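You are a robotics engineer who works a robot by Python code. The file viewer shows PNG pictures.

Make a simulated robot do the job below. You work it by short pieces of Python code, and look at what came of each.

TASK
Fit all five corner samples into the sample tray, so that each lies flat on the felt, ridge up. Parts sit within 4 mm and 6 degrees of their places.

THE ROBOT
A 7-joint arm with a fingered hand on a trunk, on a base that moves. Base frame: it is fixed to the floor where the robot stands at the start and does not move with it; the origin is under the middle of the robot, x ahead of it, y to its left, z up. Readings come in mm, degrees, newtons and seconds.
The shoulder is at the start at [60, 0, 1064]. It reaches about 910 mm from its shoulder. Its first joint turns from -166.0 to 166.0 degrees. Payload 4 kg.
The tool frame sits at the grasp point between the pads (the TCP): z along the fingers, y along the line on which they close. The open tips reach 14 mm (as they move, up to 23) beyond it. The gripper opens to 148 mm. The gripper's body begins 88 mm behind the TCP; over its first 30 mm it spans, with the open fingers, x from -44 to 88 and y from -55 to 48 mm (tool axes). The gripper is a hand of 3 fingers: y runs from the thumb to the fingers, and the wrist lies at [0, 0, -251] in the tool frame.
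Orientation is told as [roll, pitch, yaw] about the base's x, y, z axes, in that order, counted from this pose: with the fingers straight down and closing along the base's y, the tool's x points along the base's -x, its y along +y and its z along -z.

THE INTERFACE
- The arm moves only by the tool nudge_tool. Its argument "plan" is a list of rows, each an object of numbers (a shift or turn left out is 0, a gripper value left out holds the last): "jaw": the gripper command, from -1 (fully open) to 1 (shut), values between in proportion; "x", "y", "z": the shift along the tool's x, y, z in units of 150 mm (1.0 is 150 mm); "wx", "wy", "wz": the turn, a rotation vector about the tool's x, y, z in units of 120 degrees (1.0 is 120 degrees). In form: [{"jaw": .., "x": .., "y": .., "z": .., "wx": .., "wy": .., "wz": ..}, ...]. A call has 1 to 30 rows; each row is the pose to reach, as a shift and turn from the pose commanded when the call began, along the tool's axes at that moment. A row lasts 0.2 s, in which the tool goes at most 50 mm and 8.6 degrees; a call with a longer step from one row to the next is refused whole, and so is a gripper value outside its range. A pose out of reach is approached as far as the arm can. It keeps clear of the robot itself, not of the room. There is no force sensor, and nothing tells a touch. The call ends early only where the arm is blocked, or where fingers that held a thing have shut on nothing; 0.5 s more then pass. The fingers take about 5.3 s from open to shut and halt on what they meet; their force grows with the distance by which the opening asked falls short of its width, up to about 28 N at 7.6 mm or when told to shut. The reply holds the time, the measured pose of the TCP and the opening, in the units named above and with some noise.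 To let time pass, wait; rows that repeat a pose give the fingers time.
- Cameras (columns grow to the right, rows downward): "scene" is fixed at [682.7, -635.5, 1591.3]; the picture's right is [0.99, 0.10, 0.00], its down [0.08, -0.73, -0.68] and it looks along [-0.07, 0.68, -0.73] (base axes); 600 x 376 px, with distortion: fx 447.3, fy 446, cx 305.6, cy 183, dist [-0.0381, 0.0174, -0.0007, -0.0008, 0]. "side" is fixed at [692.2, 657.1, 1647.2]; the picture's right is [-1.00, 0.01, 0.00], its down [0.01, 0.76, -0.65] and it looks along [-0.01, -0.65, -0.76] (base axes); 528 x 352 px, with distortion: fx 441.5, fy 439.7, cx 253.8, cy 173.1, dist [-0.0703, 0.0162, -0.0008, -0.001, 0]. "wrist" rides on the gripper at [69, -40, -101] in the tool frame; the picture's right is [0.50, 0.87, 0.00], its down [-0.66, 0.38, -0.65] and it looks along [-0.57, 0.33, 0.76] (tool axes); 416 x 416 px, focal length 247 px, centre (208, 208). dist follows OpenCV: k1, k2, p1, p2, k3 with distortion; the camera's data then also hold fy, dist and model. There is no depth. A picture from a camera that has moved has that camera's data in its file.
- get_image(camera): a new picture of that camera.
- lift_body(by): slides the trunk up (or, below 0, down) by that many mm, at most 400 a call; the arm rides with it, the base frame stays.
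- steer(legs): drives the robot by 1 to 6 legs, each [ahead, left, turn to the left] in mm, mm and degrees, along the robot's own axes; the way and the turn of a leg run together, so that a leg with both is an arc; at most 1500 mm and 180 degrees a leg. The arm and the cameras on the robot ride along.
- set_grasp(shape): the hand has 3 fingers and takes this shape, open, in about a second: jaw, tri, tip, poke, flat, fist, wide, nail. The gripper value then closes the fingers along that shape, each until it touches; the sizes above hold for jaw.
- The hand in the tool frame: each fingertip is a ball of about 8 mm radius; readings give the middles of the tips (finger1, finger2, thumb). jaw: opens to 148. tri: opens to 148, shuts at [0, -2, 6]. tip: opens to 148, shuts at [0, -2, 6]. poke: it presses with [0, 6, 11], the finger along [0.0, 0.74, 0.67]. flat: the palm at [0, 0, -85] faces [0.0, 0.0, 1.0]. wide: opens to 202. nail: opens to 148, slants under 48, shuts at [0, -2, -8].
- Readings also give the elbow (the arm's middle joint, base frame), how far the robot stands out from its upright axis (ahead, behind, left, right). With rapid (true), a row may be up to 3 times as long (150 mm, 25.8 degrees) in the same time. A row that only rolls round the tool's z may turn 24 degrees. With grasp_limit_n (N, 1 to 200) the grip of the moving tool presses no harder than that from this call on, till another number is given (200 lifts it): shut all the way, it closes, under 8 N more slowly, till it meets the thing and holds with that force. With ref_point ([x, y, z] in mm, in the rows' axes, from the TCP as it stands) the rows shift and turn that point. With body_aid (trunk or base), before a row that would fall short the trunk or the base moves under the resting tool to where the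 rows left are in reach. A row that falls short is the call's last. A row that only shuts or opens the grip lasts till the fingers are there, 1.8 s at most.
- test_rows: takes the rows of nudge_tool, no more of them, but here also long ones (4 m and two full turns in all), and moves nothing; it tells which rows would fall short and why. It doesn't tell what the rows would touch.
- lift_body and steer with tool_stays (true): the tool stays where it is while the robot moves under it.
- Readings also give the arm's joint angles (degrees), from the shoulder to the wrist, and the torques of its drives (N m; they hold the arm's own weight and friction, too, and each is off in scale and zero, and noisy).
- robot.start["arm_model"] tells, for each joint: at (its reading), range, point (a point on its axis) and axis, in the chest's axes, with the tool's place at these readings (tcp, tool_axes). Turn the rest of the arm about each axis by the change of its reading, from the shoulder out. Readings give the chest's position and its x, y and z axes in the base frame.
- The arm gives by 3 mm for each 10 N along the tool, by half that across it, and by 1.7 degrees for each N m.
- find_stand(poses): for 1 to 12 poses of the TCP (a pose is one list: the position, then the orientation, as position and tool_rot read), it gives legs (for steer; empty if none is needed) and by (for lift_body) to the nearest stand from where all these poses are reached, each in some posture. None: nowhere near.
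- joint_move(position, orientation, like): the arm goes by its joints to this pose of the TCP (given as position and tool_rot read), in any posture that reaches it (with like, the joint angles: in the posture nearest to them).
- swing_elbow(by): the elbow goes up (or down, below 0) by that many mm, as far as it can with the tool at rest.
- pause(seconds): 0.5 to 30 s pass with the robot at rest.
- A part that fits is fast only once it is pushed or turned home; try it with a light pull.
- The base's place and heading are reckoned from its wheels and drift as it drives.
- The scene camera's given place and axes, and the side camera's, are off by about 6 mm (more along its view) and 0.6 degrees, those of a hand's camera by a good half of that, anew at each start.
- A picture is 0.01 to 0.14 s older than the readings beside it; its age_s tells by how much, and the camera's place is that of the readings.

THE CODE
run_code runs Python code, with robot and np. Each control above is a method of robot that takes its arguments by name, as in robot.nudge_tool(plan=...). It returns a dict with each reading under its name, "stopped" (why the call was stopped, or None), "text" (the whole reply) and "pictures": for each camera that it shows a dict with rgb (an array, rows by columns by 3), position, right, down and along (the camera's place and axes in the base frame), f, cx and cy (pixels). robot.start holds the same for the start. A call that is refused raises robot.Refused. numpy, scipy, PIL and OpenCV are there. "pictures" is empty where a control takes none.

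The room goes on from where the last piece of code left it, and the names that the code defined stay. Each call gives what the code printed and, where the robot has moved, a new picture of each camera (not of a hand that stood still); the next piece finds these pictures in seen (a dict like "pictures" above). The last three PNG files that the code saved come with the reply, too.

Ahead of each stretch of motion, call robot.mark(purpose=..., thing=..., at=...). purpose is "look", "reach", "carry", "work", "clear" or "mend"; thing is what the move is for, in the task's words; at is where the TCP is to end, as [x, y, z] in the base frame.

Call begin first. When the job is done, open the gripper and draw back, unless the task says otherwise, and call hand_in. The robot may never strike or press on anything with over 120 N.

Request:
begin()

```text
The code runs in /workdir/runs/start0.
t: 0.0
position: [281.8, -197.0, 1087.9]
tool_rot: [0.0, 0.0, 0.0]
opening: 148.0
shape: jaw
fingertips: [[71.6, 40.6, 5.8], [-70.4, 40.8, 5.4], [-0.1, -82.1, 5.8]]
joint angles: [-17.7, -16.8, -48.6, 117.6, -13.0, 74.1, -116.1]
joint torques: [0.63, -0.8, 2.17, -5.61, -0.06, 0.03, -0.02]
elbow: [-2.3, -47.9, 1393.0]
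trunk travel left (down, up): [-499.0, 91.0]
robot x, y, heading: [1.1, 1.7, -0.2]
stands out: [365.0, 285.0, 329.0, 288.0]
chest position: [-0.2, 0.6, 1062.5]
chest axes: [[1.0, 0.0, 0.0], [0.0, 1.0, 0.0], [0.0, 0.0, 1.0]]
at 0 s; pictures: scene, wrist, side
```

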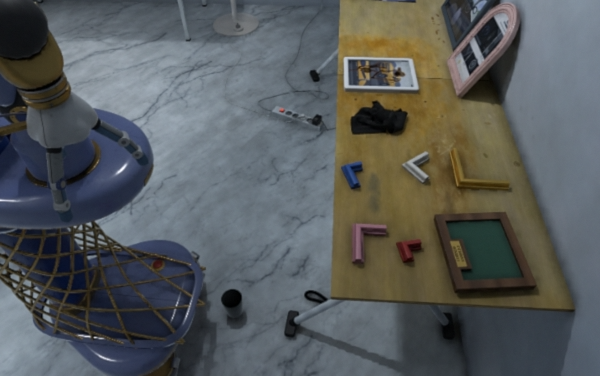

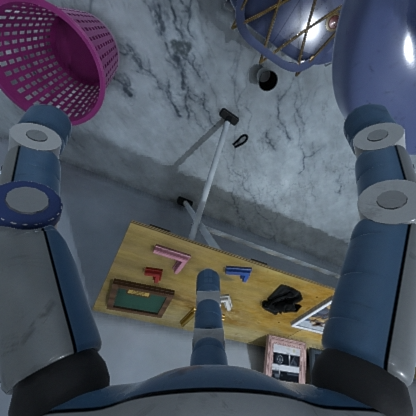

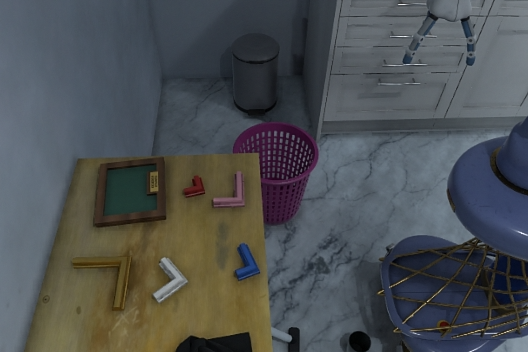

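```python
import numpy as np, cv2
from PIL import Image
S=robot.start
print(S.keys())
for k,v in S.items():
    if k not in('pictures',): print(k, v)
for c,p in S['pictures'].items():
    print(c,{k:(v if k!='rgb' else v.shape) for k,v in p.items()})
def crop(p,box,s,name):
    im=Image.fromarray(p['rgb'] if isinstance(p,dict) else p).crop(box)
    im=im.resize((im.width*s,im.height*s),Image.BICUBIC); im.save(name)
crop(S['pictures']['scene'],(325,130,555,310),5,'a.png')
crop(S['pictures']['side'],(55,145,285,325),5,'b.png')
crop(S['pictures']['wrist'],(90,220,290,350),5,'c.png')
```

```text
dict_keys(['stopped', 'text', 't', 'position', 'tool_rot', 'opening', 'shape', 'fingertips', 'joint angles', 'joint torques', 'elbow', 'trunk travel left (down, up)', 'robot x, y, heading', 'stands out', 'chest position', 'chest axes', 'pictures', 'arm_model'])
stopped None
text t: 0.0
position: [281.8, -197.0, 1087.9]
tool_rot: [0.0, 0.0, 0.0]
opening: 148.0
shape: jaw
fingertips: [[71.6, 40.6, 5.8], [-70.4, 40.8, 5.4], [-0.1, -82.1, 5.8]]
joint angles: [-17.7, -16.8, -48.6, 117.6, -13.0, 74.1, -116.1]
joint torques: [0.63, -0.8, 2.17, -5.61, -0.06, 0.03, -0.02]
elbow: [-2.3, -47.9, 1393.0]
trunk travel left (down, up): [-499.0, 91.0]
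robot x, y, heading: [1.1, 1.7, -0.2]
stands out: [365.0, 285.0, 329.0, 288.0]
chest position: [-0.2, 0.6, 1062.5]
chest axes: [[1.0, 0.0, 0.0], [0.0, 1.0, 0.0], [0.0, 0.0, 1.0]]
t 0.0
position [281.8, -197.0, 1087.9]
tool_rot [0.0, 0.0, 0.0]
opening 148.0
shape jaw
fingertips [[71.6, 40.6, 5.8], [-70.4, 40.8, 5.4], [-0.1, -82.1, 5.8]]
joint angles [-17.7, -16.8, -48.6, 117.6, -13.0, 74.1, -116.1]
joint torques [0.63, -0.8, 2.17, -5.61, -0.06, 0.03, -0.02]
elbow [-2.3, -47.9, 1393.0]
trunk travel left (down, up) [-499.0, 91.0]
robot x, y, heading [1.1, 1.7, -0.2]
stands out [365.0, 285.0, 329.0, 288.0]
chest position [-0.2, 0.6, 1062.5]
chest axes [[1.0, 0.0, 0.0], [0.0, 1.0, 0.0], [0.0, 0.0, 1.0]]
arm_model {'at': [-17.69, -16.76, -48.61, 117.56, -13.0, 74.1, -116.06], 'range': [[-164.0, 164.0], [-84.0, 118.0], [-147.0, 147.0], [2.0, 147.0], [-164.0, 164.0], [-115.0, 115.0], [-172.0, 172.0]], 'point': [[60.0, 0.0, -161.7], [60.0, 0.0, 0.2], [32.3, -8.9, 96.9], [-2.1, -48.6, 329.5], [92.5, -104.0, 335.3], [282.4, -196.9, 275.0], [282.4, -196.9, 205.0]], 'axis': [[0.0, 0.0, -1.0], [-0.3038, 0.9527, 0.0], [-0.2747, -0.0876, 0.9575], [0.4836, 0.8481, 0.2163], [0.8639, -0.4226, -0.2741], [0.4395, 0.8983, 0.0001], [-0.0001, 0.0001, -1.0]], 'slides': [False, False, False, False, False, False, False], 'tcp': [282.4, -196.9, 24.4], 'tool_axes': [[-1.0, 0.0001, 0.0001], [0.0001, 1.0, 0.0001], [-0.0001, 0.0001, -1.0]]}
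scene {'position': array([ 682.7, -635.5, 1591.3]), 'right': array([0.9947, 0.1025, 0.    ]), 'down': array([ 0.0751, -0.7291, -0.6803]), 'along': array([-0.0697,  0.6767, -0.733 ]), 'f': 447.3, 'cx': 305.6, 'cy': 183.0, 'fy': 446.0, 'dist': array([-0.0381,  0.0174, -0.0007, -0.0008,  0.    ]), 'model': 'radial', 'age_s': 0.049, 'rgb': (376, 600, 3)}
wrist {'position': array([ 213.9, -237. , 1188.8]), 'right': array([-0.4978,  0.8673,  0.0015]), 'down': array([0.657 , 0.3759, 0.6535]), 'along': array([ 0.5662,  0.3263, -0.7569]), 'f': 247.2, 'cx': 208.0, 'cy': 208.0, 'age_s': 0.025, 'rgb': (416, 416, 3)}
side {'position': array([ 692.2,  657.1, 1647.2]), 'right': array([-1.    ,  0.0086,  0.    ]), 'down': array([ 0.0066,  0.7603, -0.6495]), 'along': array([-0.0056, -0.6495, -0.7604]), 'f': 441.5, 'cx': 253.8, 'cy': 173.1, 'fy': 439.7, 'dist': array([-0.0703,  0.0162, -0.0008, -0.001 ,  0.    ]), 'model': 'radial', 'age_s': 0.081, 'rgb': (352, 528, 3)}
at 0 s; pictures: a.png, b.png, c.png
```

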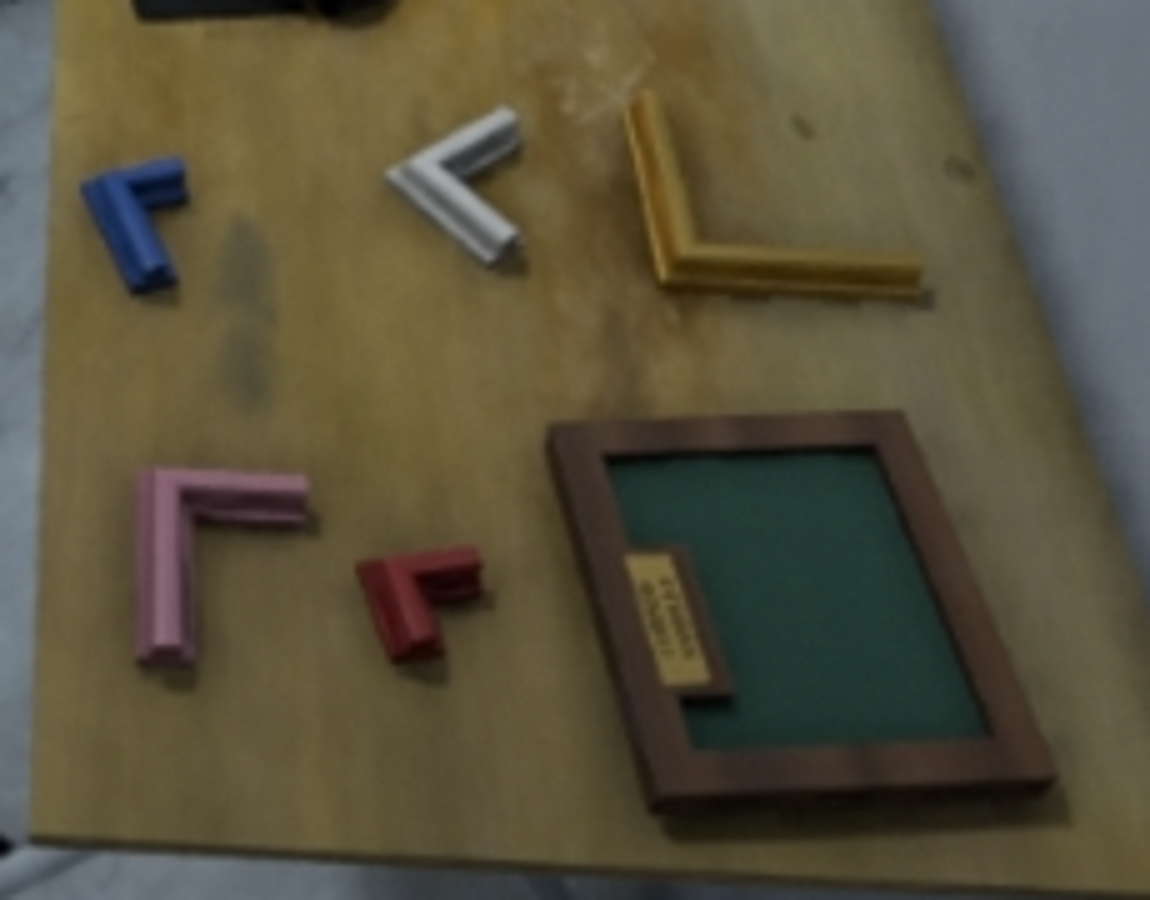

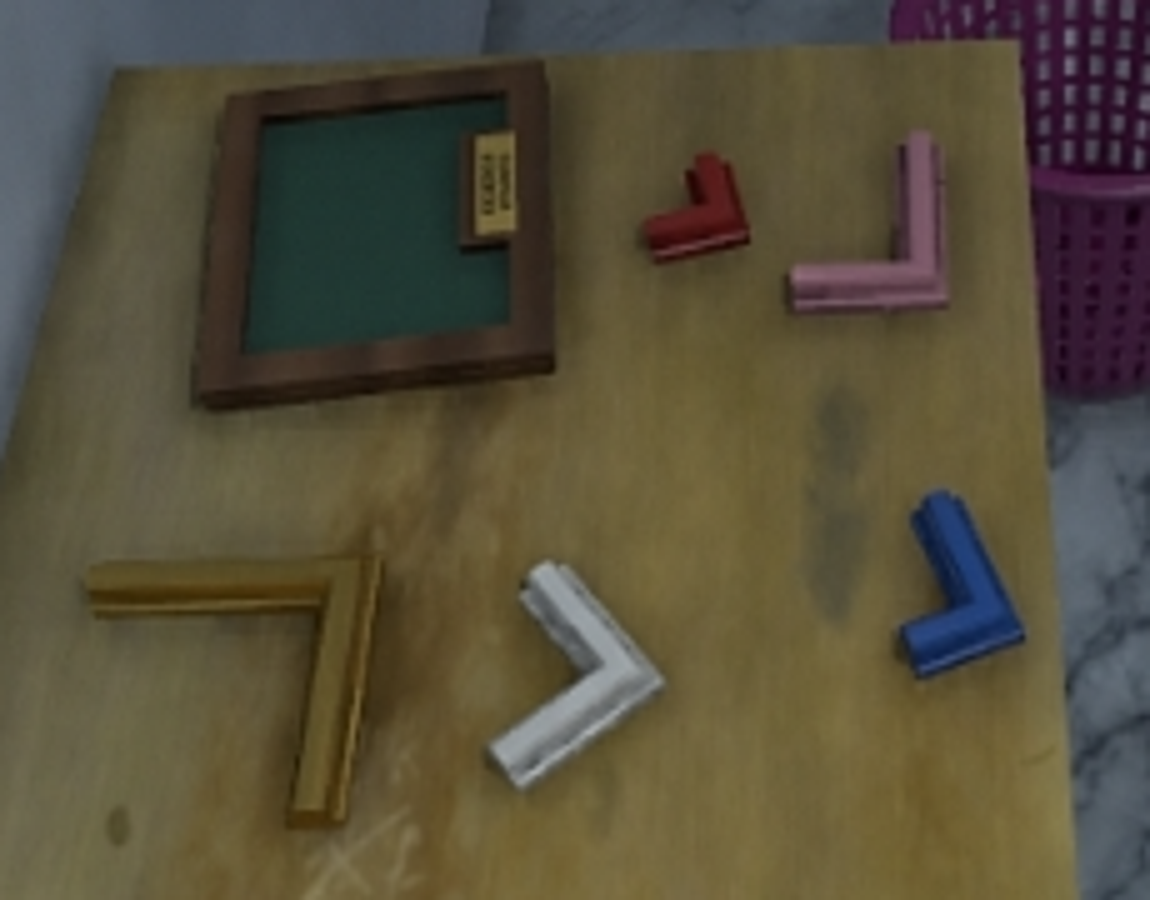

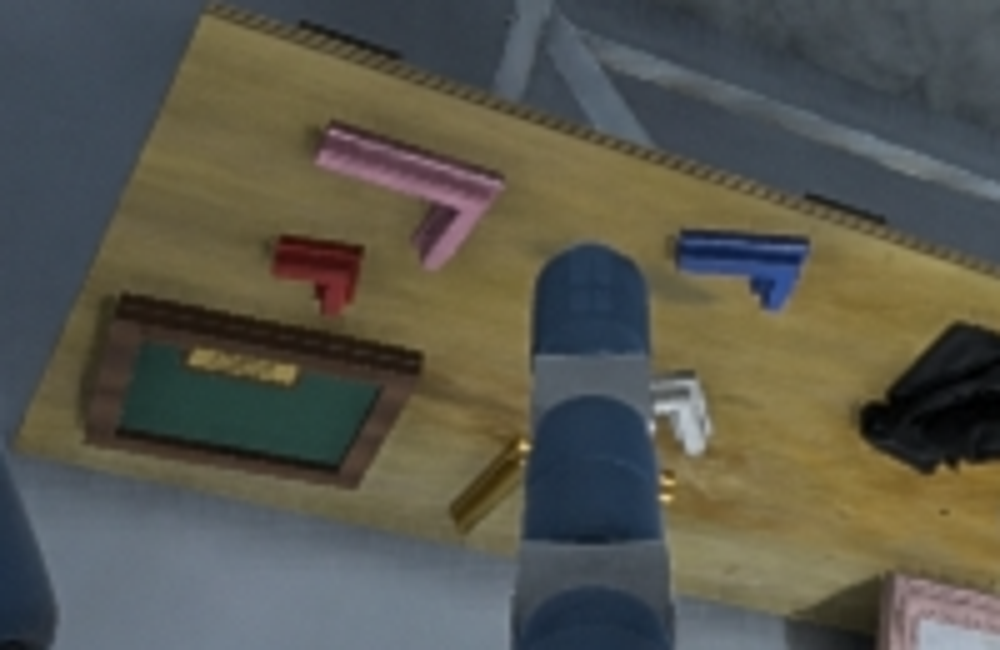

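```python
def grab(cam,n=12):
    acc=[];
    for i in range(n):
        r=robot.get_image(camera=cam); p=r['pictures'][cam]; acc.append(p['rgb'].astype(float))
    q=dict(p); q['rgbf']=np.mean(acc,0); q['rgb']=np.clip(q['rgbf']+.5,0,255).astype(np.uint8); q['read']={k:v for k,v in r.items() if k not in('pictures','text')}
    return q
sc=grab('scene',16); sd=grab('side',16); wr0=grab('wrist',8)
print(sc['read'])
def K(p): return np.array([[p['f'],0,p['cx']],[0,p.get('fy',p['f']),p['cy']],[0,0,1.]])
def Rm(p): return np.array([p['right'],p['down'],p['along']],float)
def D(p): return np.array(p.get('dist',np.zeros(5)),float)
def ray(p,uv):
    uv=np.array(uv,float).reshape(-1,1,2)
    n=cv2.undistortPoints(uv,K(p),D(p)).reshape(-1,2)
    d=np.c_[n,np.ones(len(n))]@Rm(p)
    return d/np.linalg.norm(d,axis=1,keepdims=True)
def proj(p,X):
    X=np.array(X,float).reshape(-1,3)
    c=(X-p['position'])@Rm(p).T
    x=c[:,0]/c[:,2]; y=c[:,1]/c[:,2]; k1,k2,p1,p2,k3=D(p); r2=x*x+y*y
    f=1+k1*r2+k2*r2*r2+k3*r2**3
    xd=x*f+2*p1*x*y+p2*(r2+2*x*x); yd=y*f+p1*(r2+2*y*y)+2*p2*x*y
    return np.c_[xd*p['f']+p['cx'],yd*p.get('fy',p['f'])+p['cy']]
def onz(p,uv,z):
    d=ray(p,uv); t=(z-p['position'][2])/d[:,2]; return p['position']+d*t[:,None]
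def tri(obs):
    A=np.zeros((3,3));b=np.zeros(3)
    for p,uv in obs:
        d=ray(p,uv)[0];M=np.eye(3)-np.outer(d,d);A+=M;b+=M@p['position']
    X=np.linalg.solve(A,b)
    return X,[np.round(proj(p,X)[0]-uv,2) for p,uv in obs]
def crop(p,box,s,name,g=1.0):
    a=p['rgbf'] if 'rgbf' in p else p['rgb'].astype(float)
    a=a[box[1]:box[3],box[0]:box[2]]
    a=cv2.resize(a.astype(np.float32),None,fx=s,fy=s,interpolation=cv2.INTER_CUBIC)
    Image.fromarray(np.clip(a*g,0,255).astype(np.uint8)).save(name)
crop(sc,(425,200,545,305),9,'a.png',1.7)
crop(sd,(85,148,175,233),11,'b.png',1.7)
f=lambda u,v,x0,y0,s:((u+.5)/s-.5+x0,(v+.5)/s-.5+y0)
for a,b in [((552,424),(555,355)),((903,411),(197,392)),((1056,775),(226,97)),((652,797),(543,62)),((30,835),(1019,41)),((607,457),(510,324)),((875,445),(244,353)),((993,736),(261,118)),((693,751),(508,92))]:
    print(tri([(sc,f(*a,325,130,5)),(sd,f(*b,55,145,5))]))
```

```text
{'stopped': None, 'taken': ''}
(array([907.58170305,  45.29309861, 777.42296559]), [array([-3.86,  0.23]), array([-3.62, -0.59])])
(array([1074.45695206,   67.24111112,  779.60898588]), [array([-3.23,  0.51]), array([-2.99, -0.77])])
(array([1101.43103859, -123.47306818,  777.85239832]), [array([-3.32,  0.38]), array([-2.33, -0.72])])
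(array([ 934.38011062, -147.89277128,  775.90393034]), [array([-2.85,  0.11]), array([-2.06, -0.41])])
(array([ 679.93228921, -178.2773399 ,  755.92944564]), [array([-3.68, -0.39]), array([-2.76,  0.  ])])
(array([931.23042977,  27.23090123, 778.24341039]), [array([-3.78,  0.27]), array([-3.45, -0.62])])
(array([1056.75523446,   44.76510031,  779.99683402]), [array([-3.44,  0.5 ]), array([-3.1 , -0.78])])
(array([1078.98666786, -107.48411802,  778.70791912]), [array([-3.24,  0.36]), array([-2.35, -0.69])])
(array([ 951.73307179, -125.61380395,  777.35896673]), [array([-3.68,  0.19]), array([-2.72, -0.58])])
at 0 s; pictures: a.png, b.png
```

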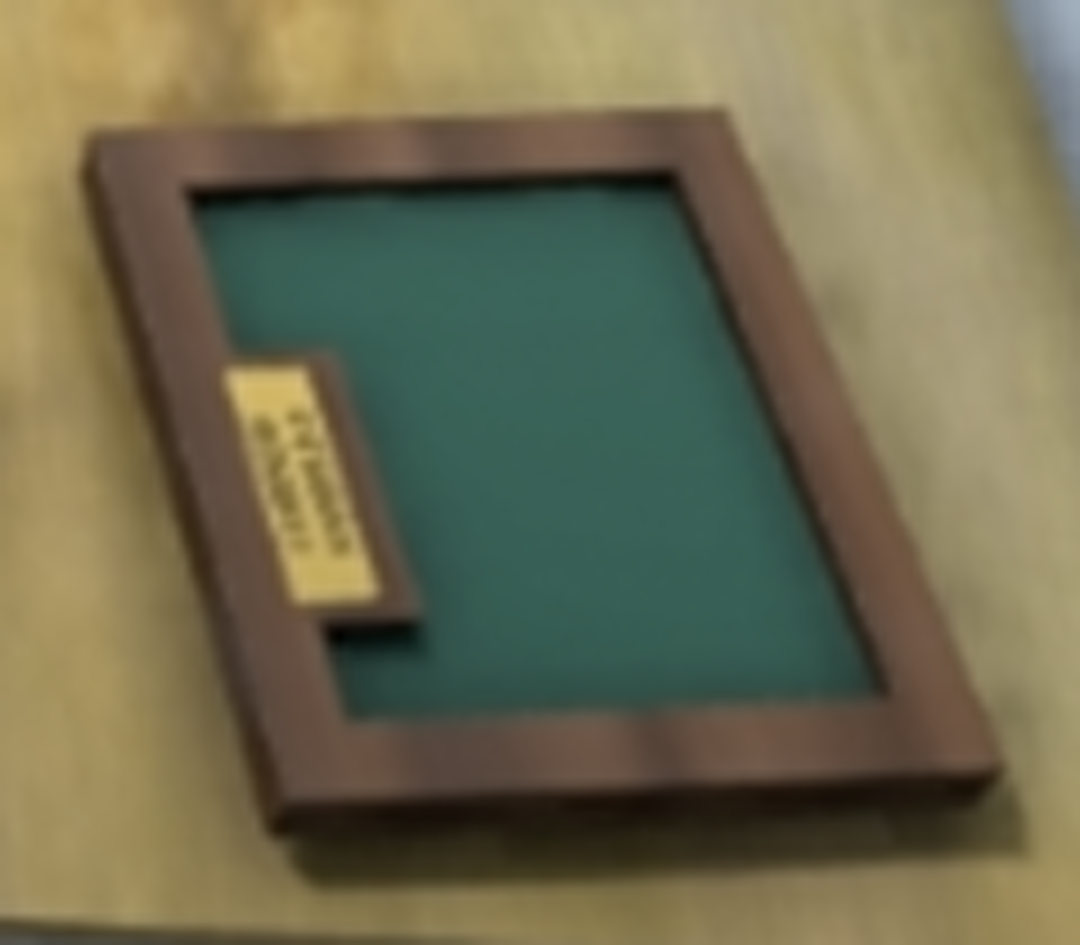

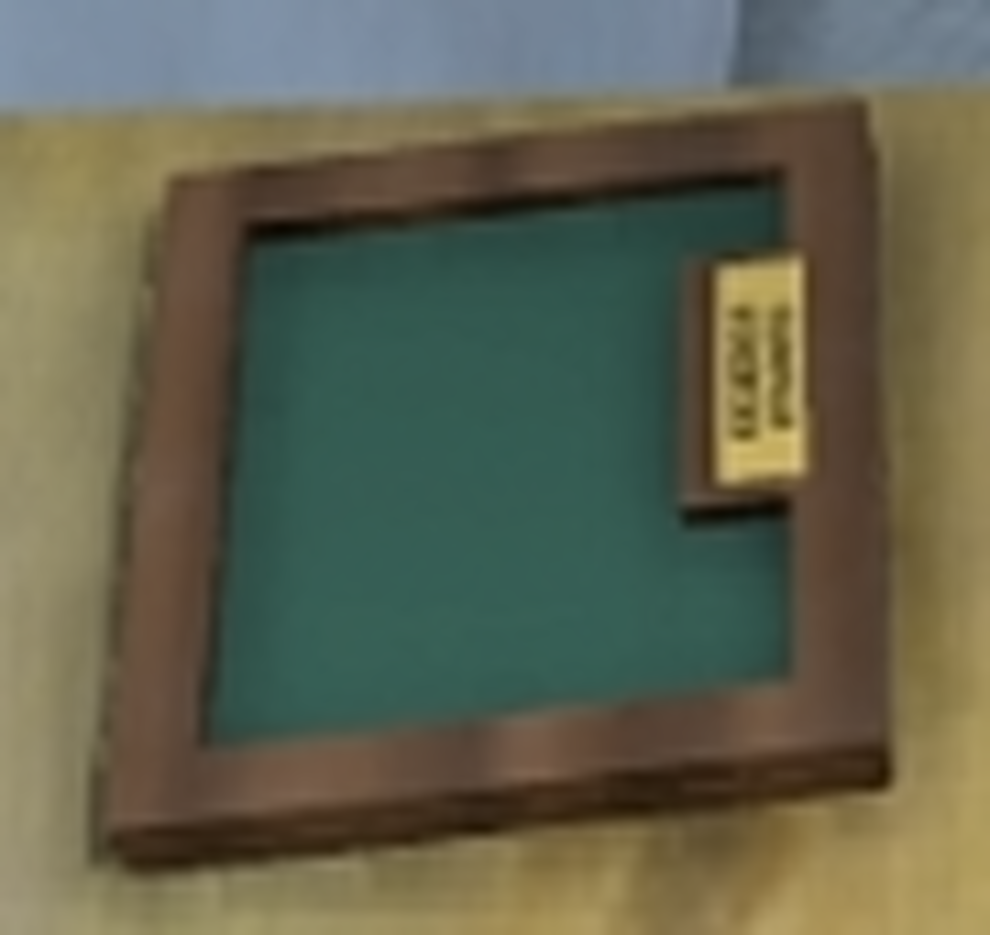

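```python
def ortho(p,z,x0,x1,y0,y1,s,name=None,g=1.6,grid=25):
    xs=np.arange(x0,x1,1/s); ys=np.arange(y1,y0,-1/s)
    X,Y=np.meshgrid(xs,ys); uv=proj(p,np.c_[X.ravel(),Y.ravel(),np.full(X.size,z)]).astype(np.float32)
    a=(p['rgbf'] if 'rgbf' in p else p['rgb']).astype(np.float32)
    o=cv2.remap(a,uv[:,0].reshape(X.shape),uv[:,1].reshape(X.shape),cv2.INTER_CUBIC)
    o=np.clip(o*g,0,255).astype(np.uint8).copy()
    if grid:
        for x in range(int(np.ceil(x0/grid)*grid),int(x1),grid):
            cv2.line(o,(int((x-x0)*s),0),(int((x-x0)*s),8),(255,255,255),1); cv2.putText(o,str(x),(int((x-x0)*s)-12,20),0,.35,(255,255,255),1)
            for y in range(int(np.ceil(y0/grid)*grid),int(y1),grid): cv2.circle(o,(int((x-x0)*s),int((y1-y)*s)),1,(0,255,255),-1)
        for y in range(int(np.ceil(y0/grid)*grid),int(y1),grid):
            cv2.putText(o,str(y),(0,int((y1-y)*s)+4),0,.35,(255,255,255),1)
    if name: Image.fromarray(o).save(name)
    return o
ortho(sc,765,670,1130,-180,260,2.5,'a.png');ortho(sd,765,670,1130,-180,260,2.5,'b.png');
```

```text
at 0 s; pictures: a.png, b.png
```

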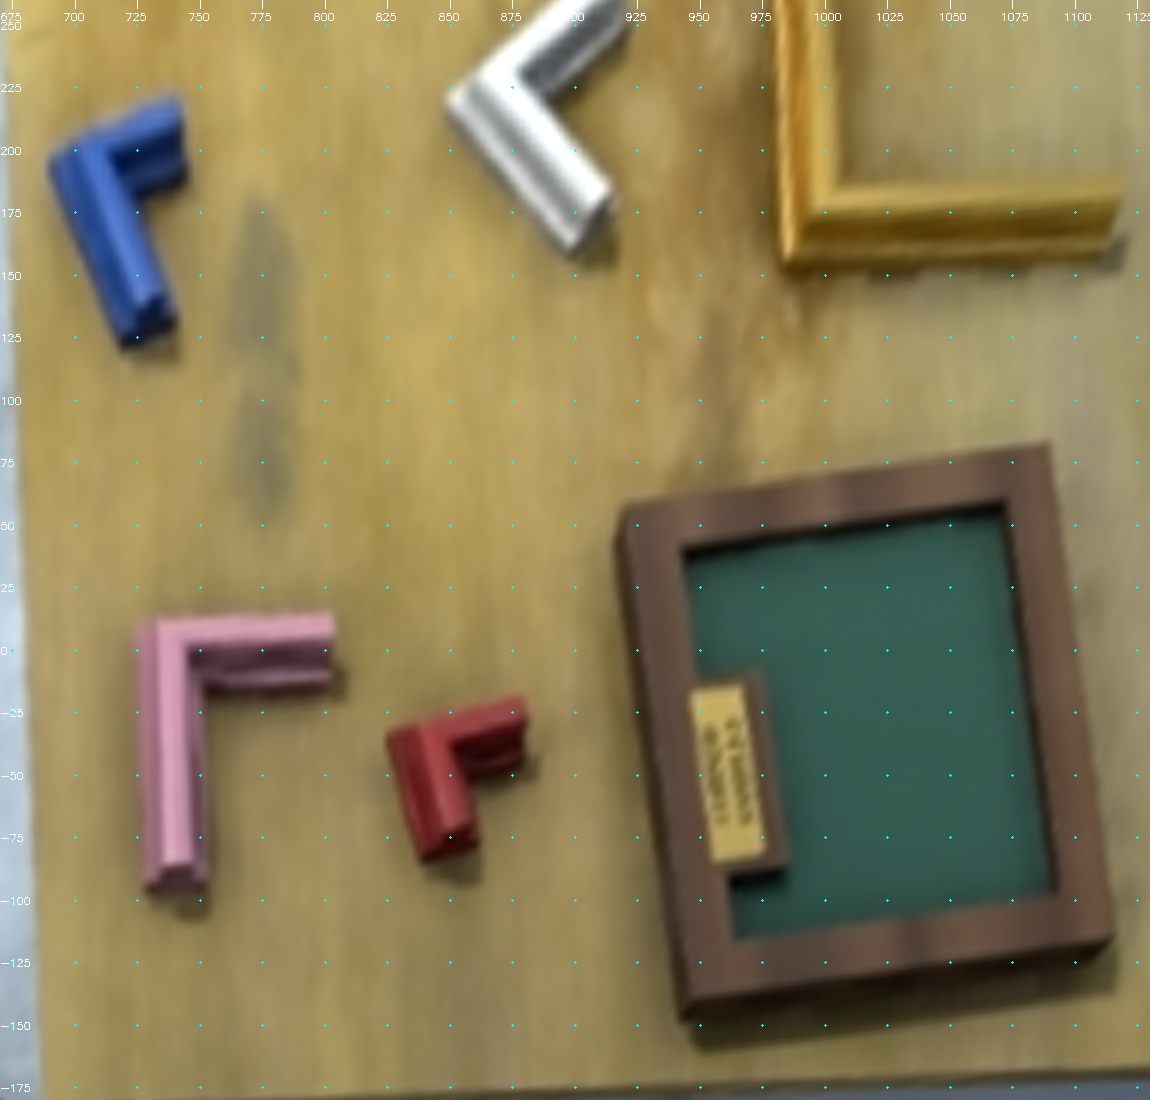

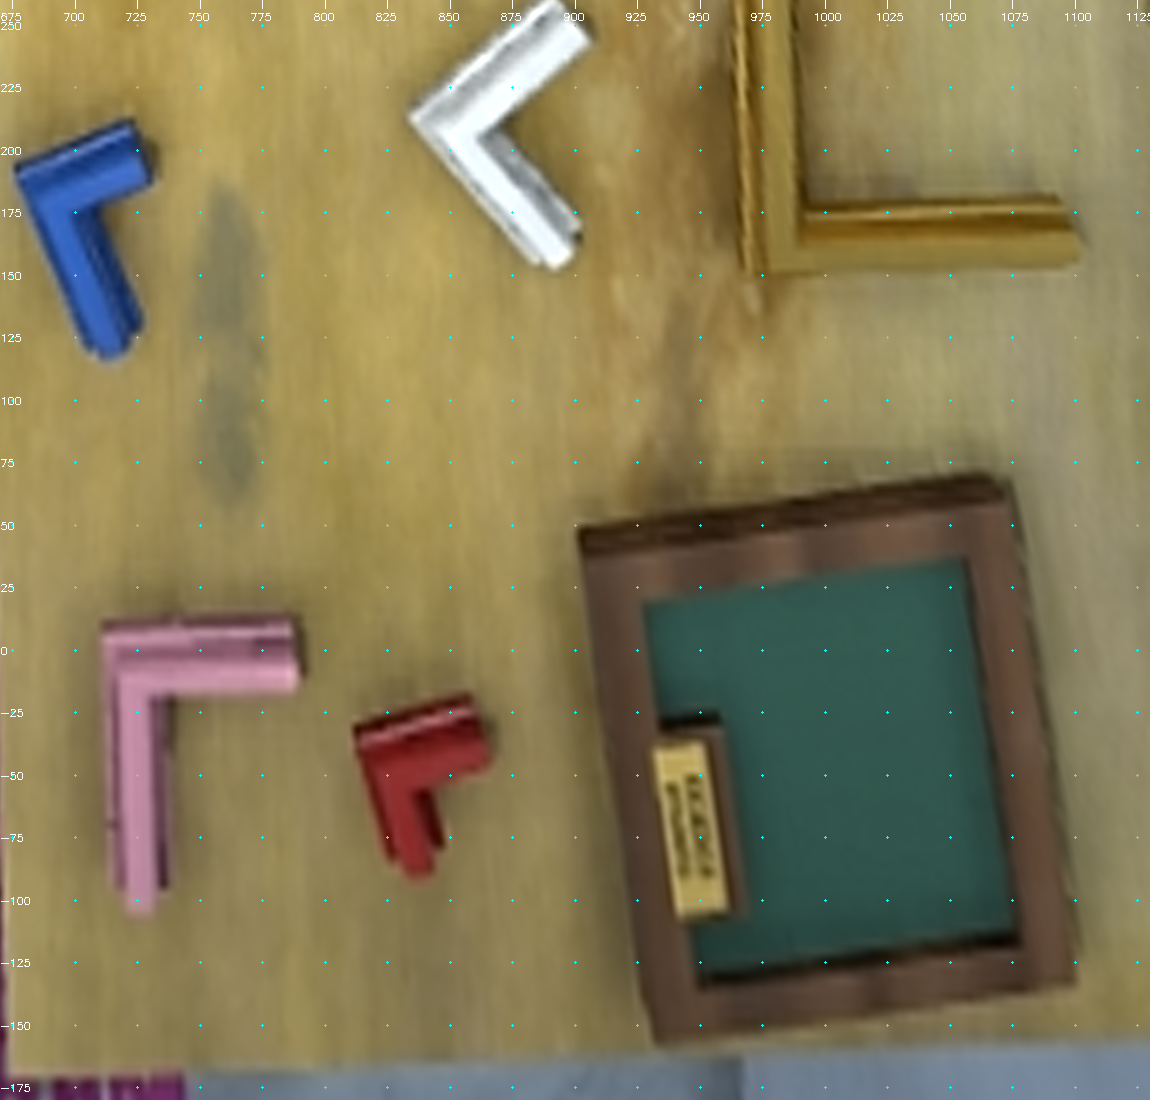

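```python
a=ortho(sc,765,830,1130,130,310,3);b=ortho(sd,765,830,1130,130,310,3);Image.fromarray(np.vstack([a,b])).save('a.png')
# piece: leg A length a along dir d, leg B length b along d rotated +90
P={'gold':(5,5),'pink':(4,3),'white':(3,3),'blue':(3,2),'red':(2,2)}
free={(i,j) for i in range(5) for j in range(6)}-{(0,1),(0,2),(0,3)}
dirs=[(1,0),(0,1),(-1,0),(0,-1)]
def cells(n,c,k):
    a,b=P[n];d=dirs[k];e=dirs[(k+1)%4]
    return {(c[0]+d[0]*t,c[1]+d[1]*t) for t in range(a)}|{(c[0]+e[0]*t,c[1]+e[1]*t) for t in range(b)}
sols=[]
def rec(ns,fr,cur):
    if not ns: sols.append(cur);return
    for c in fr:
        for k in range(4):
            s=cells(ns[0],c,k)
            if s<=fr: rec(ns[1:],fr-s,cur+[(ns[0],c,k)])
rec(list(P),free,[])
for s in sols:
    print(s); g=[['#']*5 for _ in range(6)]
    for n,c,k in s:
        for i,j in cells(n,c,k): g[j][i]=n[0]
    print('\n'.join(''.join(r) for r in g[::-1]))
crop(sc,(345,215,430,272),13,'b.png',1.7)
crop(wr0,(135,235,200,290),16,'c.png',1.5)
```

```text
[('gold', (4, 5), 2), ('pink', (3, 4), 2), ('white', (2, 0), 1), ('blue', (1, 3), 3), ('red', (3, 0), 0)]
ggggg
ppppg
#bbpg
#bwpg
#bwrg
wwwrr
at 0 s; pictures: a.png, b.png, c.png
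```

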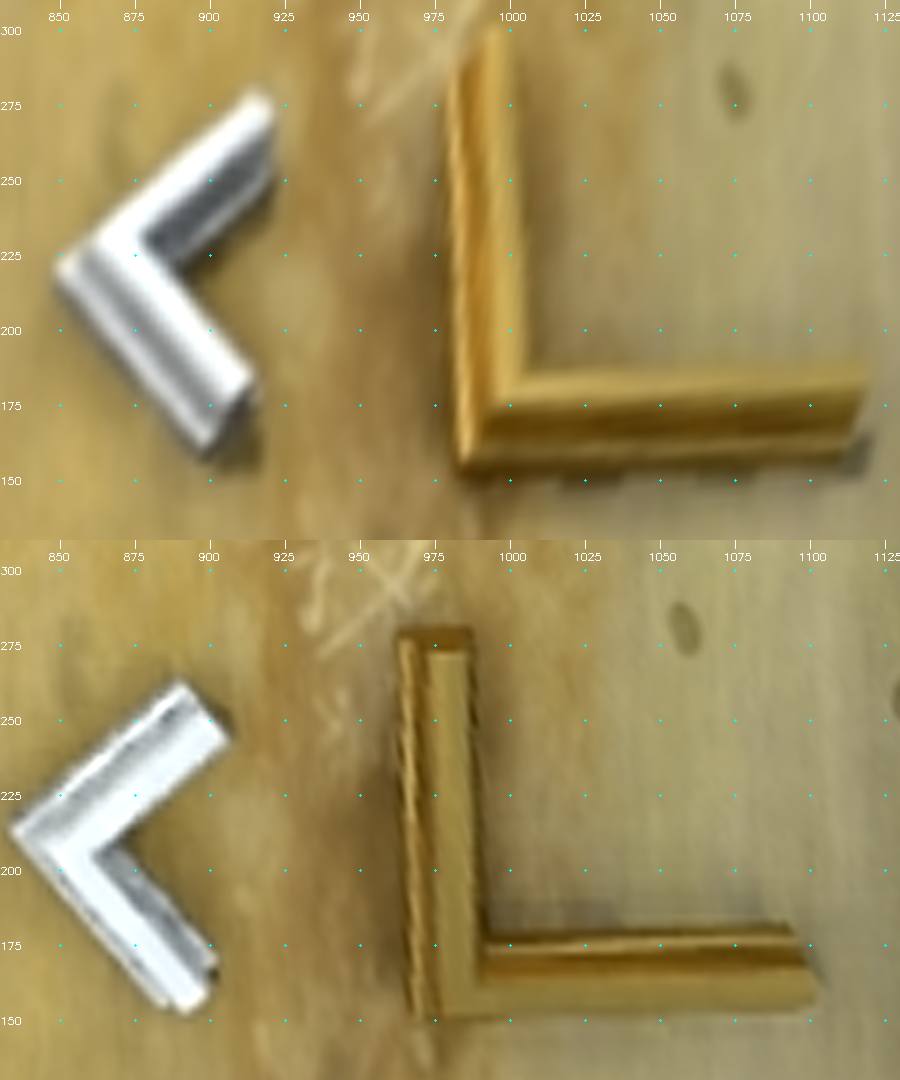

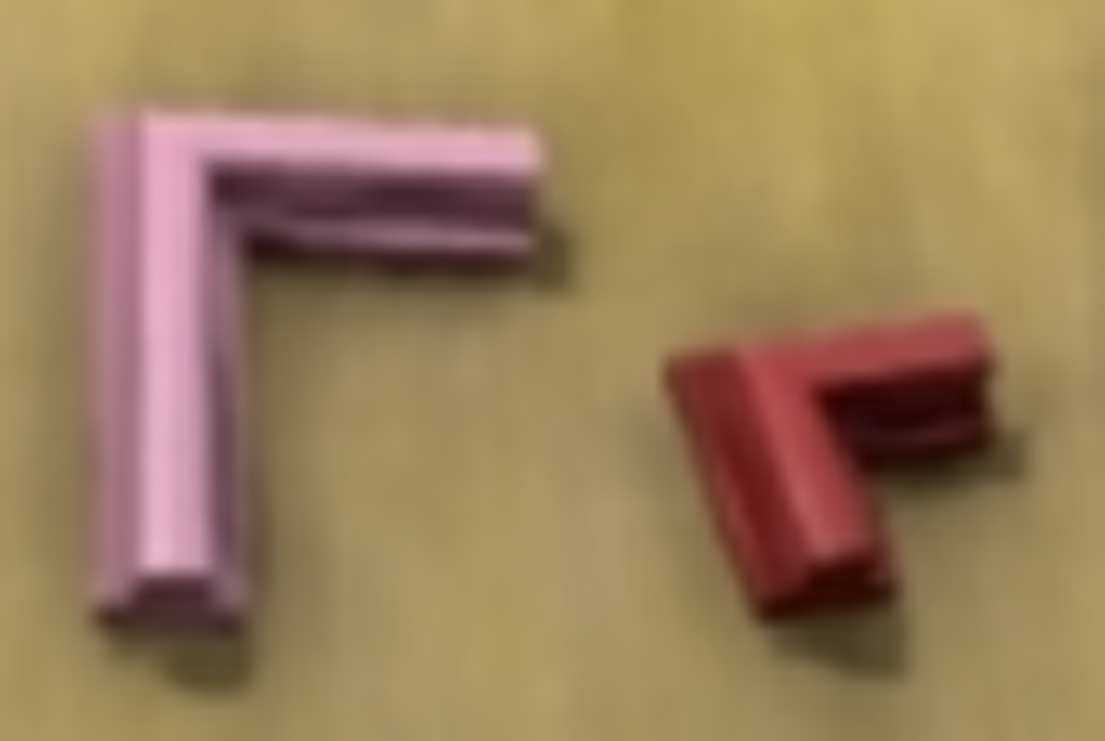

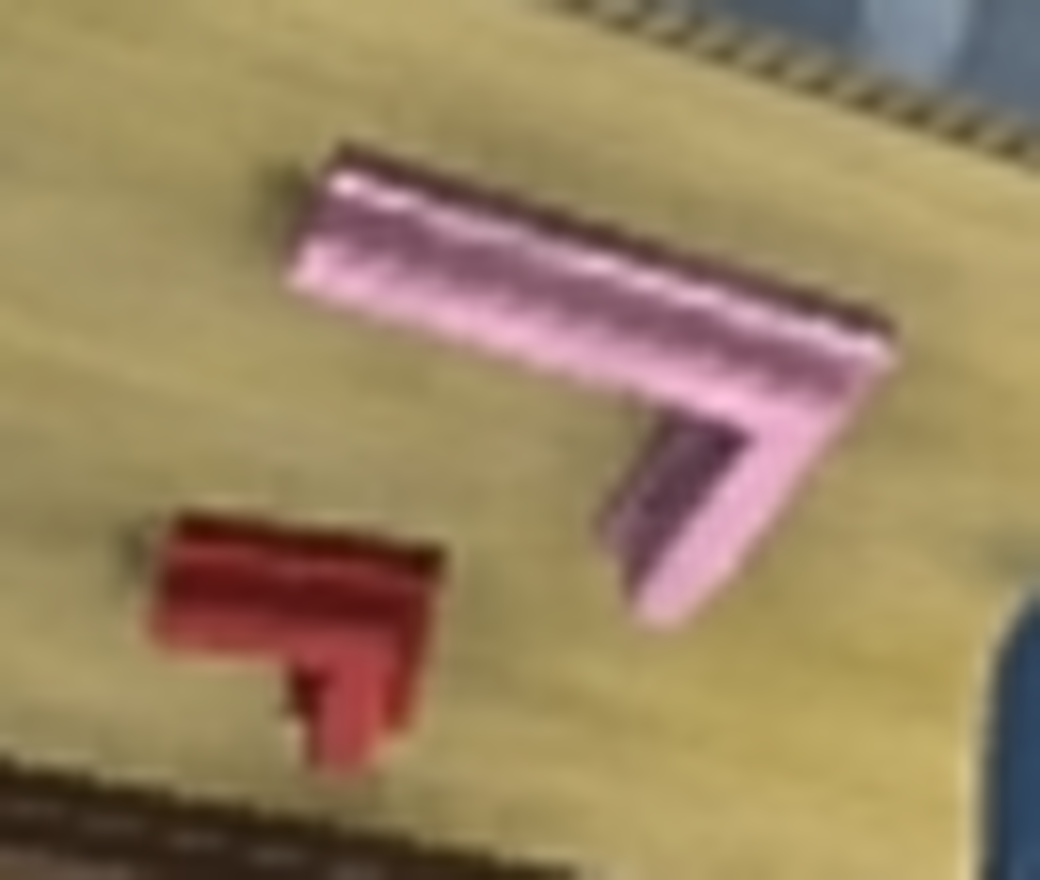

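```python
print('cup top',tri([(sc,(232,298)),(sd,(360,341))]))
print('cup base',onz(sc,[(235,314)],0))
print('foot',onz(sc,[(290,335),(293,314),(448,337),(315,296)],10), onz(sd,[(294,330)],20))
print('basket',onz(sd,[(275,215)],0),onz(sd,[(317,152),(275,181),(275,124),(234,150)],350))
print('base outline sc',onz(sc,[(203,275),(200,300),(185,330),(160,345),(190,250),(160,240)],250).round())
print('base outline sd',onz(sd,[(381,270),(385,300),(400,245),(420,237),(400,335)],250).round())
print('estop',tri([(sc,(158,264)),(sd,(444,324))]))
for z in (700,800,900): print('ring',z,onz(sc,[(153,160)],z).round(),onz(sd,[(448,190)],z).round())
crop(sc,(0,0,340,376),3,'a.png',1.5);crop(sd,(220,0,528,352),3,'b.png',1.5);crop(wr0,(0,0,416,416),2,'c.png',1.3)
poses=[[1050,20,790,0,0,0],[1060,-90,790,0,0,0],[990,180,780,0,0,0],[705,175,780,0,0,0],[735,-20,780,0,0,0],[1050,20,860,0,0,0]]
print(robot.find_stand(poses=poses))
```

```text
cup top (array([327.80119993, 126.7658426 , 122.33133621]), [array([-2.19, -0.47]), array([-2.39,  0.2 ])])
cup base [[333.12818664 123.48653007   0.        ]]
foot [[ 553.80895065   57.59074149   10.        ]
 [ 554.63489231  141.69150011   10.        ]
 [1132.75584101  107.10947275   10.        ]
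 [ 631.02731232  226.107153     10.        ]] [[536.20692209  44.3719161   20.        ]]
basket [[ 585.93979261 -497.73973247    0.        ]] [[ 426.514945   -561.14195711  350.        ]
 [ 602.28348176 -410.5017553   350.        ]
 [ 589.5714643  -727.32375615  350.        ]
 [ 761.68432284 -575.00963175  350.        ]]
base outline sc [[ 248.  135.  250.]
 [ 263.   41.  250.]
 [ 243.  -66.  250.]
 [ 180. -122.  250.]
 [ 175.  232.  250.]
 [  53.  263.  250.]]
base outline sd [[ 236.  -80.  250.]
 [ 244.   33.  250.]
 [ 146. -182.  250.]
 [  62. -215.  250.]
 [ 218.  154.  250.]]
estop (array([ 90.46302143, 138.83554678, 291.50854172]), [array([-1.91, -0.59]), array([-2.19,  0.37])])
ring 700 [[154. 232. 700.]] [[148. -85. 700.]]
ring 800 [[213. 135. 800.]] [[205.  -7. 800.]]
ring 900 [[272.  37. 900.]] [[263.  71. 900.]]
{'stopped': None, 'text': 'legs: [[675.0, 450.0, 0.0]]\nby: 0.0', 'legs': [[675.0, 450.0, 0.0]], 'by': 0.0, 'pictures': {}}
at 0 s; pictures: scene, wrist, side, a.png, b.png, c.png
```

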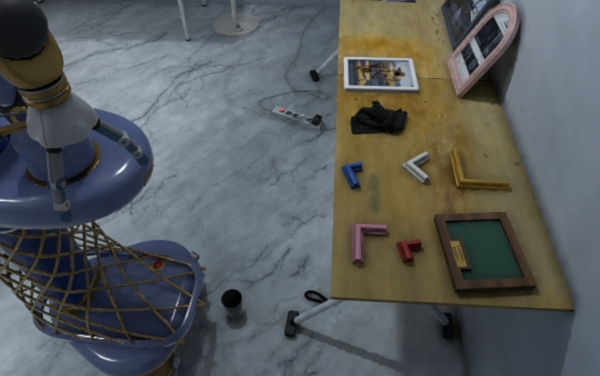

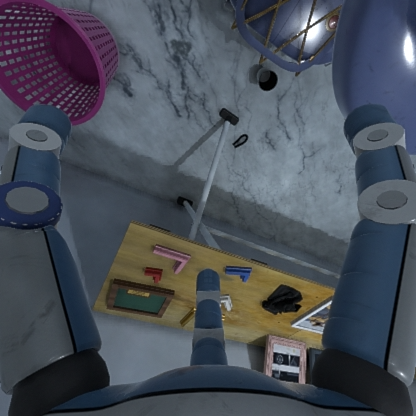

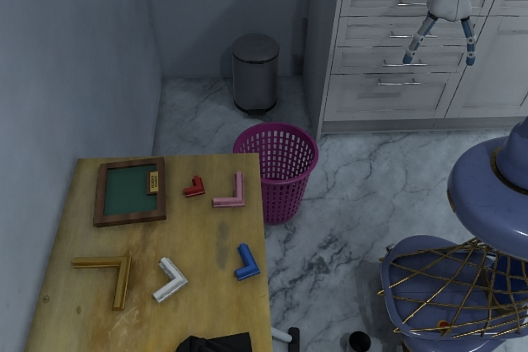

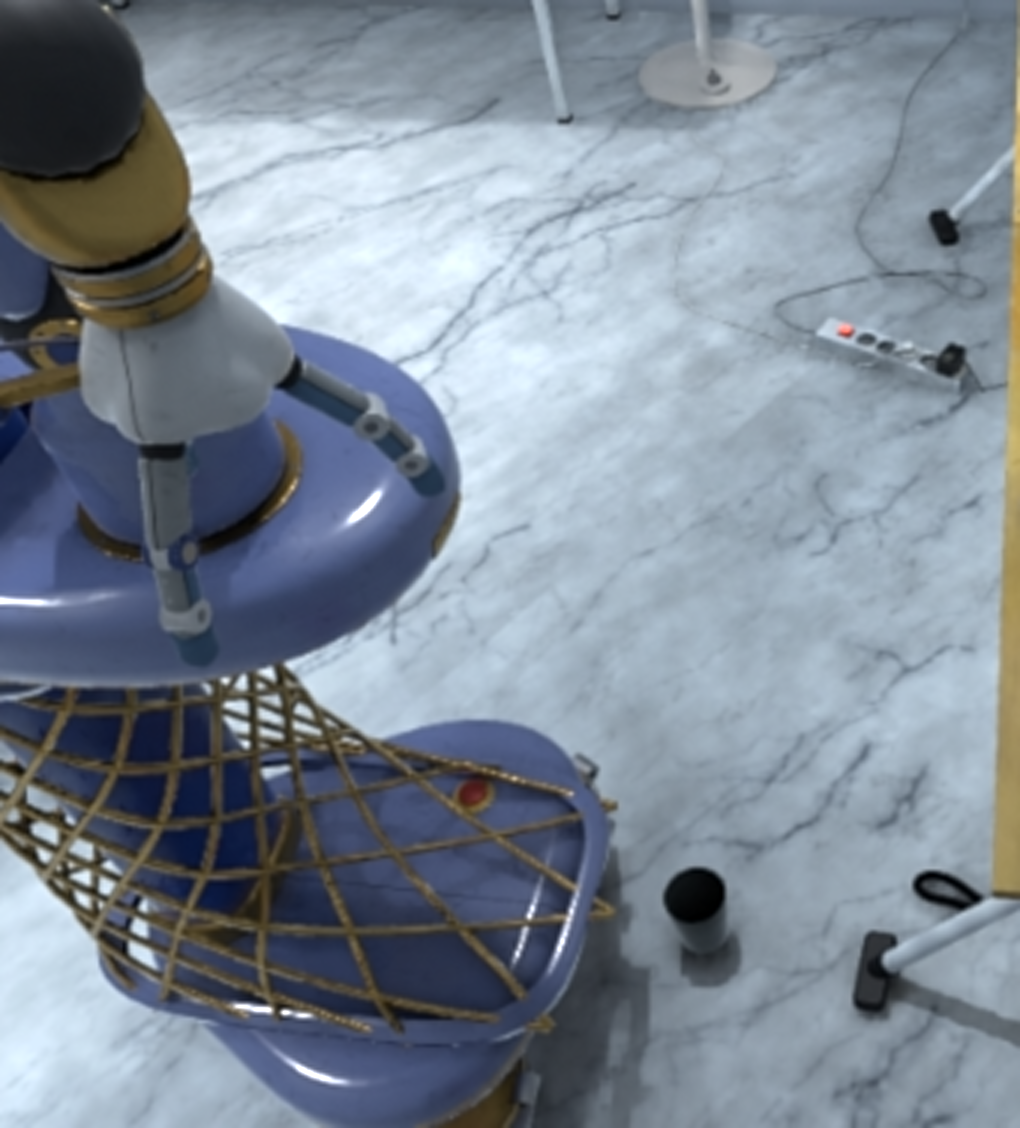

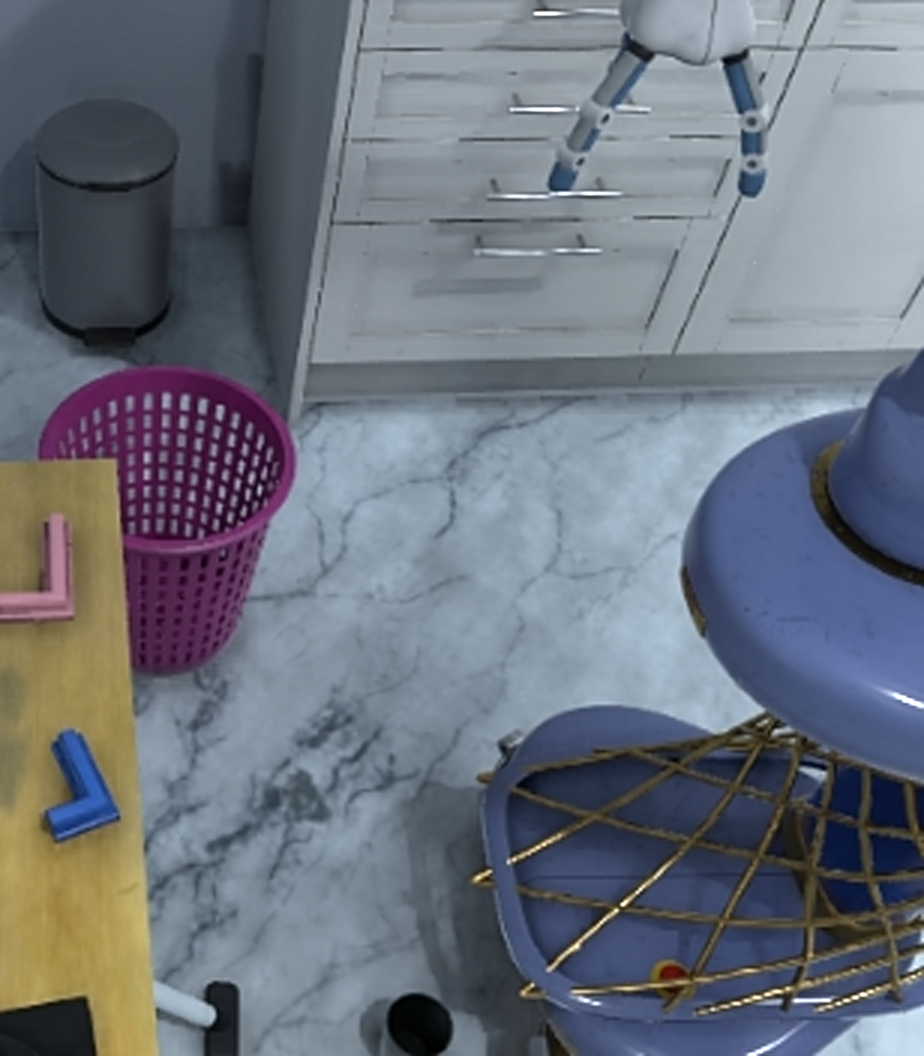

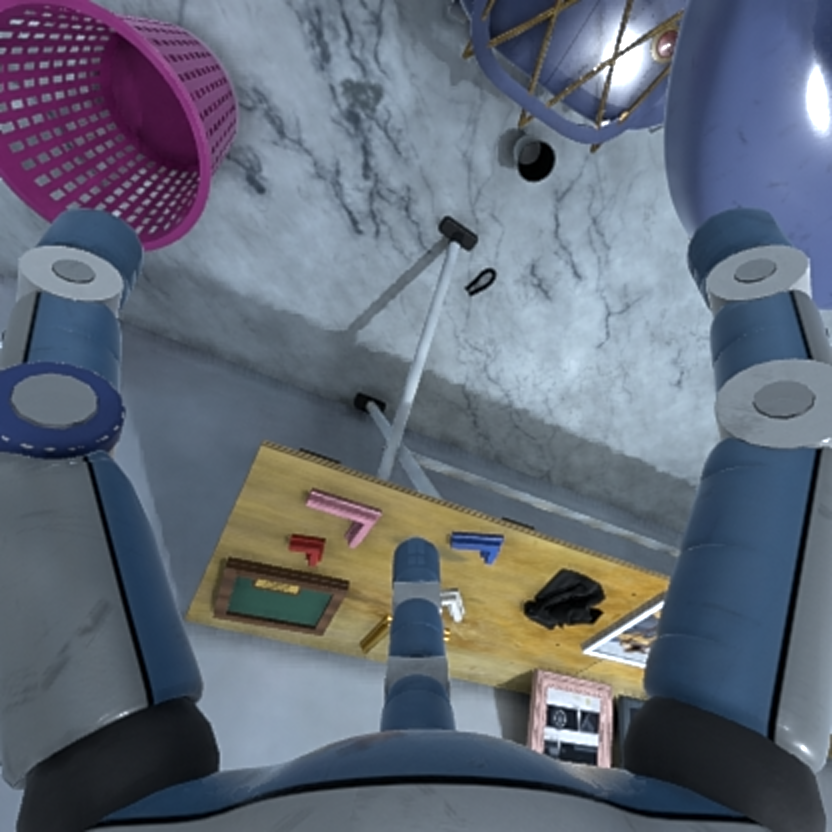

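```python
print('FR bracket',tri([(sc,(176,360)),(sd,(389,246))]))
print('FL bracket',tri([(sc,(196,254)),(sd,(402,346))]))
print('pokes',tri([(sc,(205.5,268)),(sd,(393,331)),(wr0,(297,75))]),tri([(sc,(204.5,303.5)),(sd,(377,293)),(wr0,(260,64))]),tri([(sc,(184.5,341.5)),(sd,(378,259)),(wr0,(231,29))]))
print('cup',tri([(sc,(231.5,297.5)),(sd,(359.5,341)),(wr0,(268,80))]))
print('foot near end',tri([(sc,(289.5,335)),(sd,(294,328)),(wr0,(221,110.5))]))
print('loop',tri([(sc,(306,294)),(wr0,(247,135.5))]),onz(wr0,[(247,135.5),(234,146.5)],5))
rim_sd=[(317,152),(275,182),(275,123),(234,150),(305,133),(305,173),(247,132)]
rim_w=[(105,85),(100,55),(85,30),(60,11),(30,2),(100,108),(82,123)]
from scipy.optimize import least_squares
def f(q):
    a=onz(sd,rim_sd,q[2]);b=onz(wr0,rim_w,q[2]);c=np.vstack([a,b]);return np.hypot(c[:,0]-q[0],c[:,1]-q[1])-q[3]
r=least_squares(f,[590,-570,350,170]);print('basket',r.x,r.fun.round(1))
print('cabinet',onz(sd,[(321,134),(500,128)],0))
ims=[]
for z in (100,200,300):
    ims.append(np.hstack([ortho(p,z,-100,400,-350,350,.75,grid=50) for p in (sc,sd,wr0)]))
Image.fromarray(np.vstack(ims[:2])).save('a.png');Image.fromarray(ims[2]).save('b.png')
crop(sc,(60,230,340,376),4,'c.png',1.8)
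```

```text
FR bracket (array([ 220.88920979, -164.16122862,  266.39889452]), [array([-8.35, -2.19]), array([-7.14,  1.07])])
FL bracket (array([219.91927469, 198.0848085 , 277.62318331]), [array([2.34, 0.61]), array([ 2.67, -0.44])])
pokes (array([246.1672472 , 143.50633877, 260.21728818]), [array([-2.97,  3.33]), array([-1.46, -0.25]), array([2.41, 3.56])]) (array([278.58530534,  11.6288953 , 265.67326966]), [array([-2.87,  2.85]), array([-2.27, -0.7 ]), array([3.12, 2.51])]) (array([ 249.10572764, -120.55556302,  264.19820951]), [array([-3.33,  3.53]), array([-1.77, -0.95]), array([3.78, 3.71])])
cup (array([322.49907013, 118.79194199, 107.34313514]), [array([-3.07,  3.86]), array([-1.52, -0.59]), array([2.76, 3.51])])
foot near end (array([542.43418547,  36.02209283,  23.93840351]), [array([-3.45,  3.72]), array([-1.73, -0.54]), array([2.28, 2.88])])
loop (array([589.42136702, 217.41838169,   6.64429107]), [array([-1.79,  3.45]), array([1.44, 2.61])]) [[582.11975014 203.50925756   5.        ]
 [665.09162391 180.21262528   5.        ]]
basket [ 594.93735547 -556.93275745  363.24489034  161.69672899] [ 4.2  0.7  0.8  4.4  0.3 -1.1 -4.2 -5.8  1.3  4.5 -0.6 -4.4 -2.7  2.5]
cabinet [[ 3.19898575e+02 -1.02154717e+03  2.27373675e-13]
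 [-6.81189290e+02 -1.06570647e+03  0.00000000e+00]]
at 0 s; pictures: a.png, b.png, c.png
```

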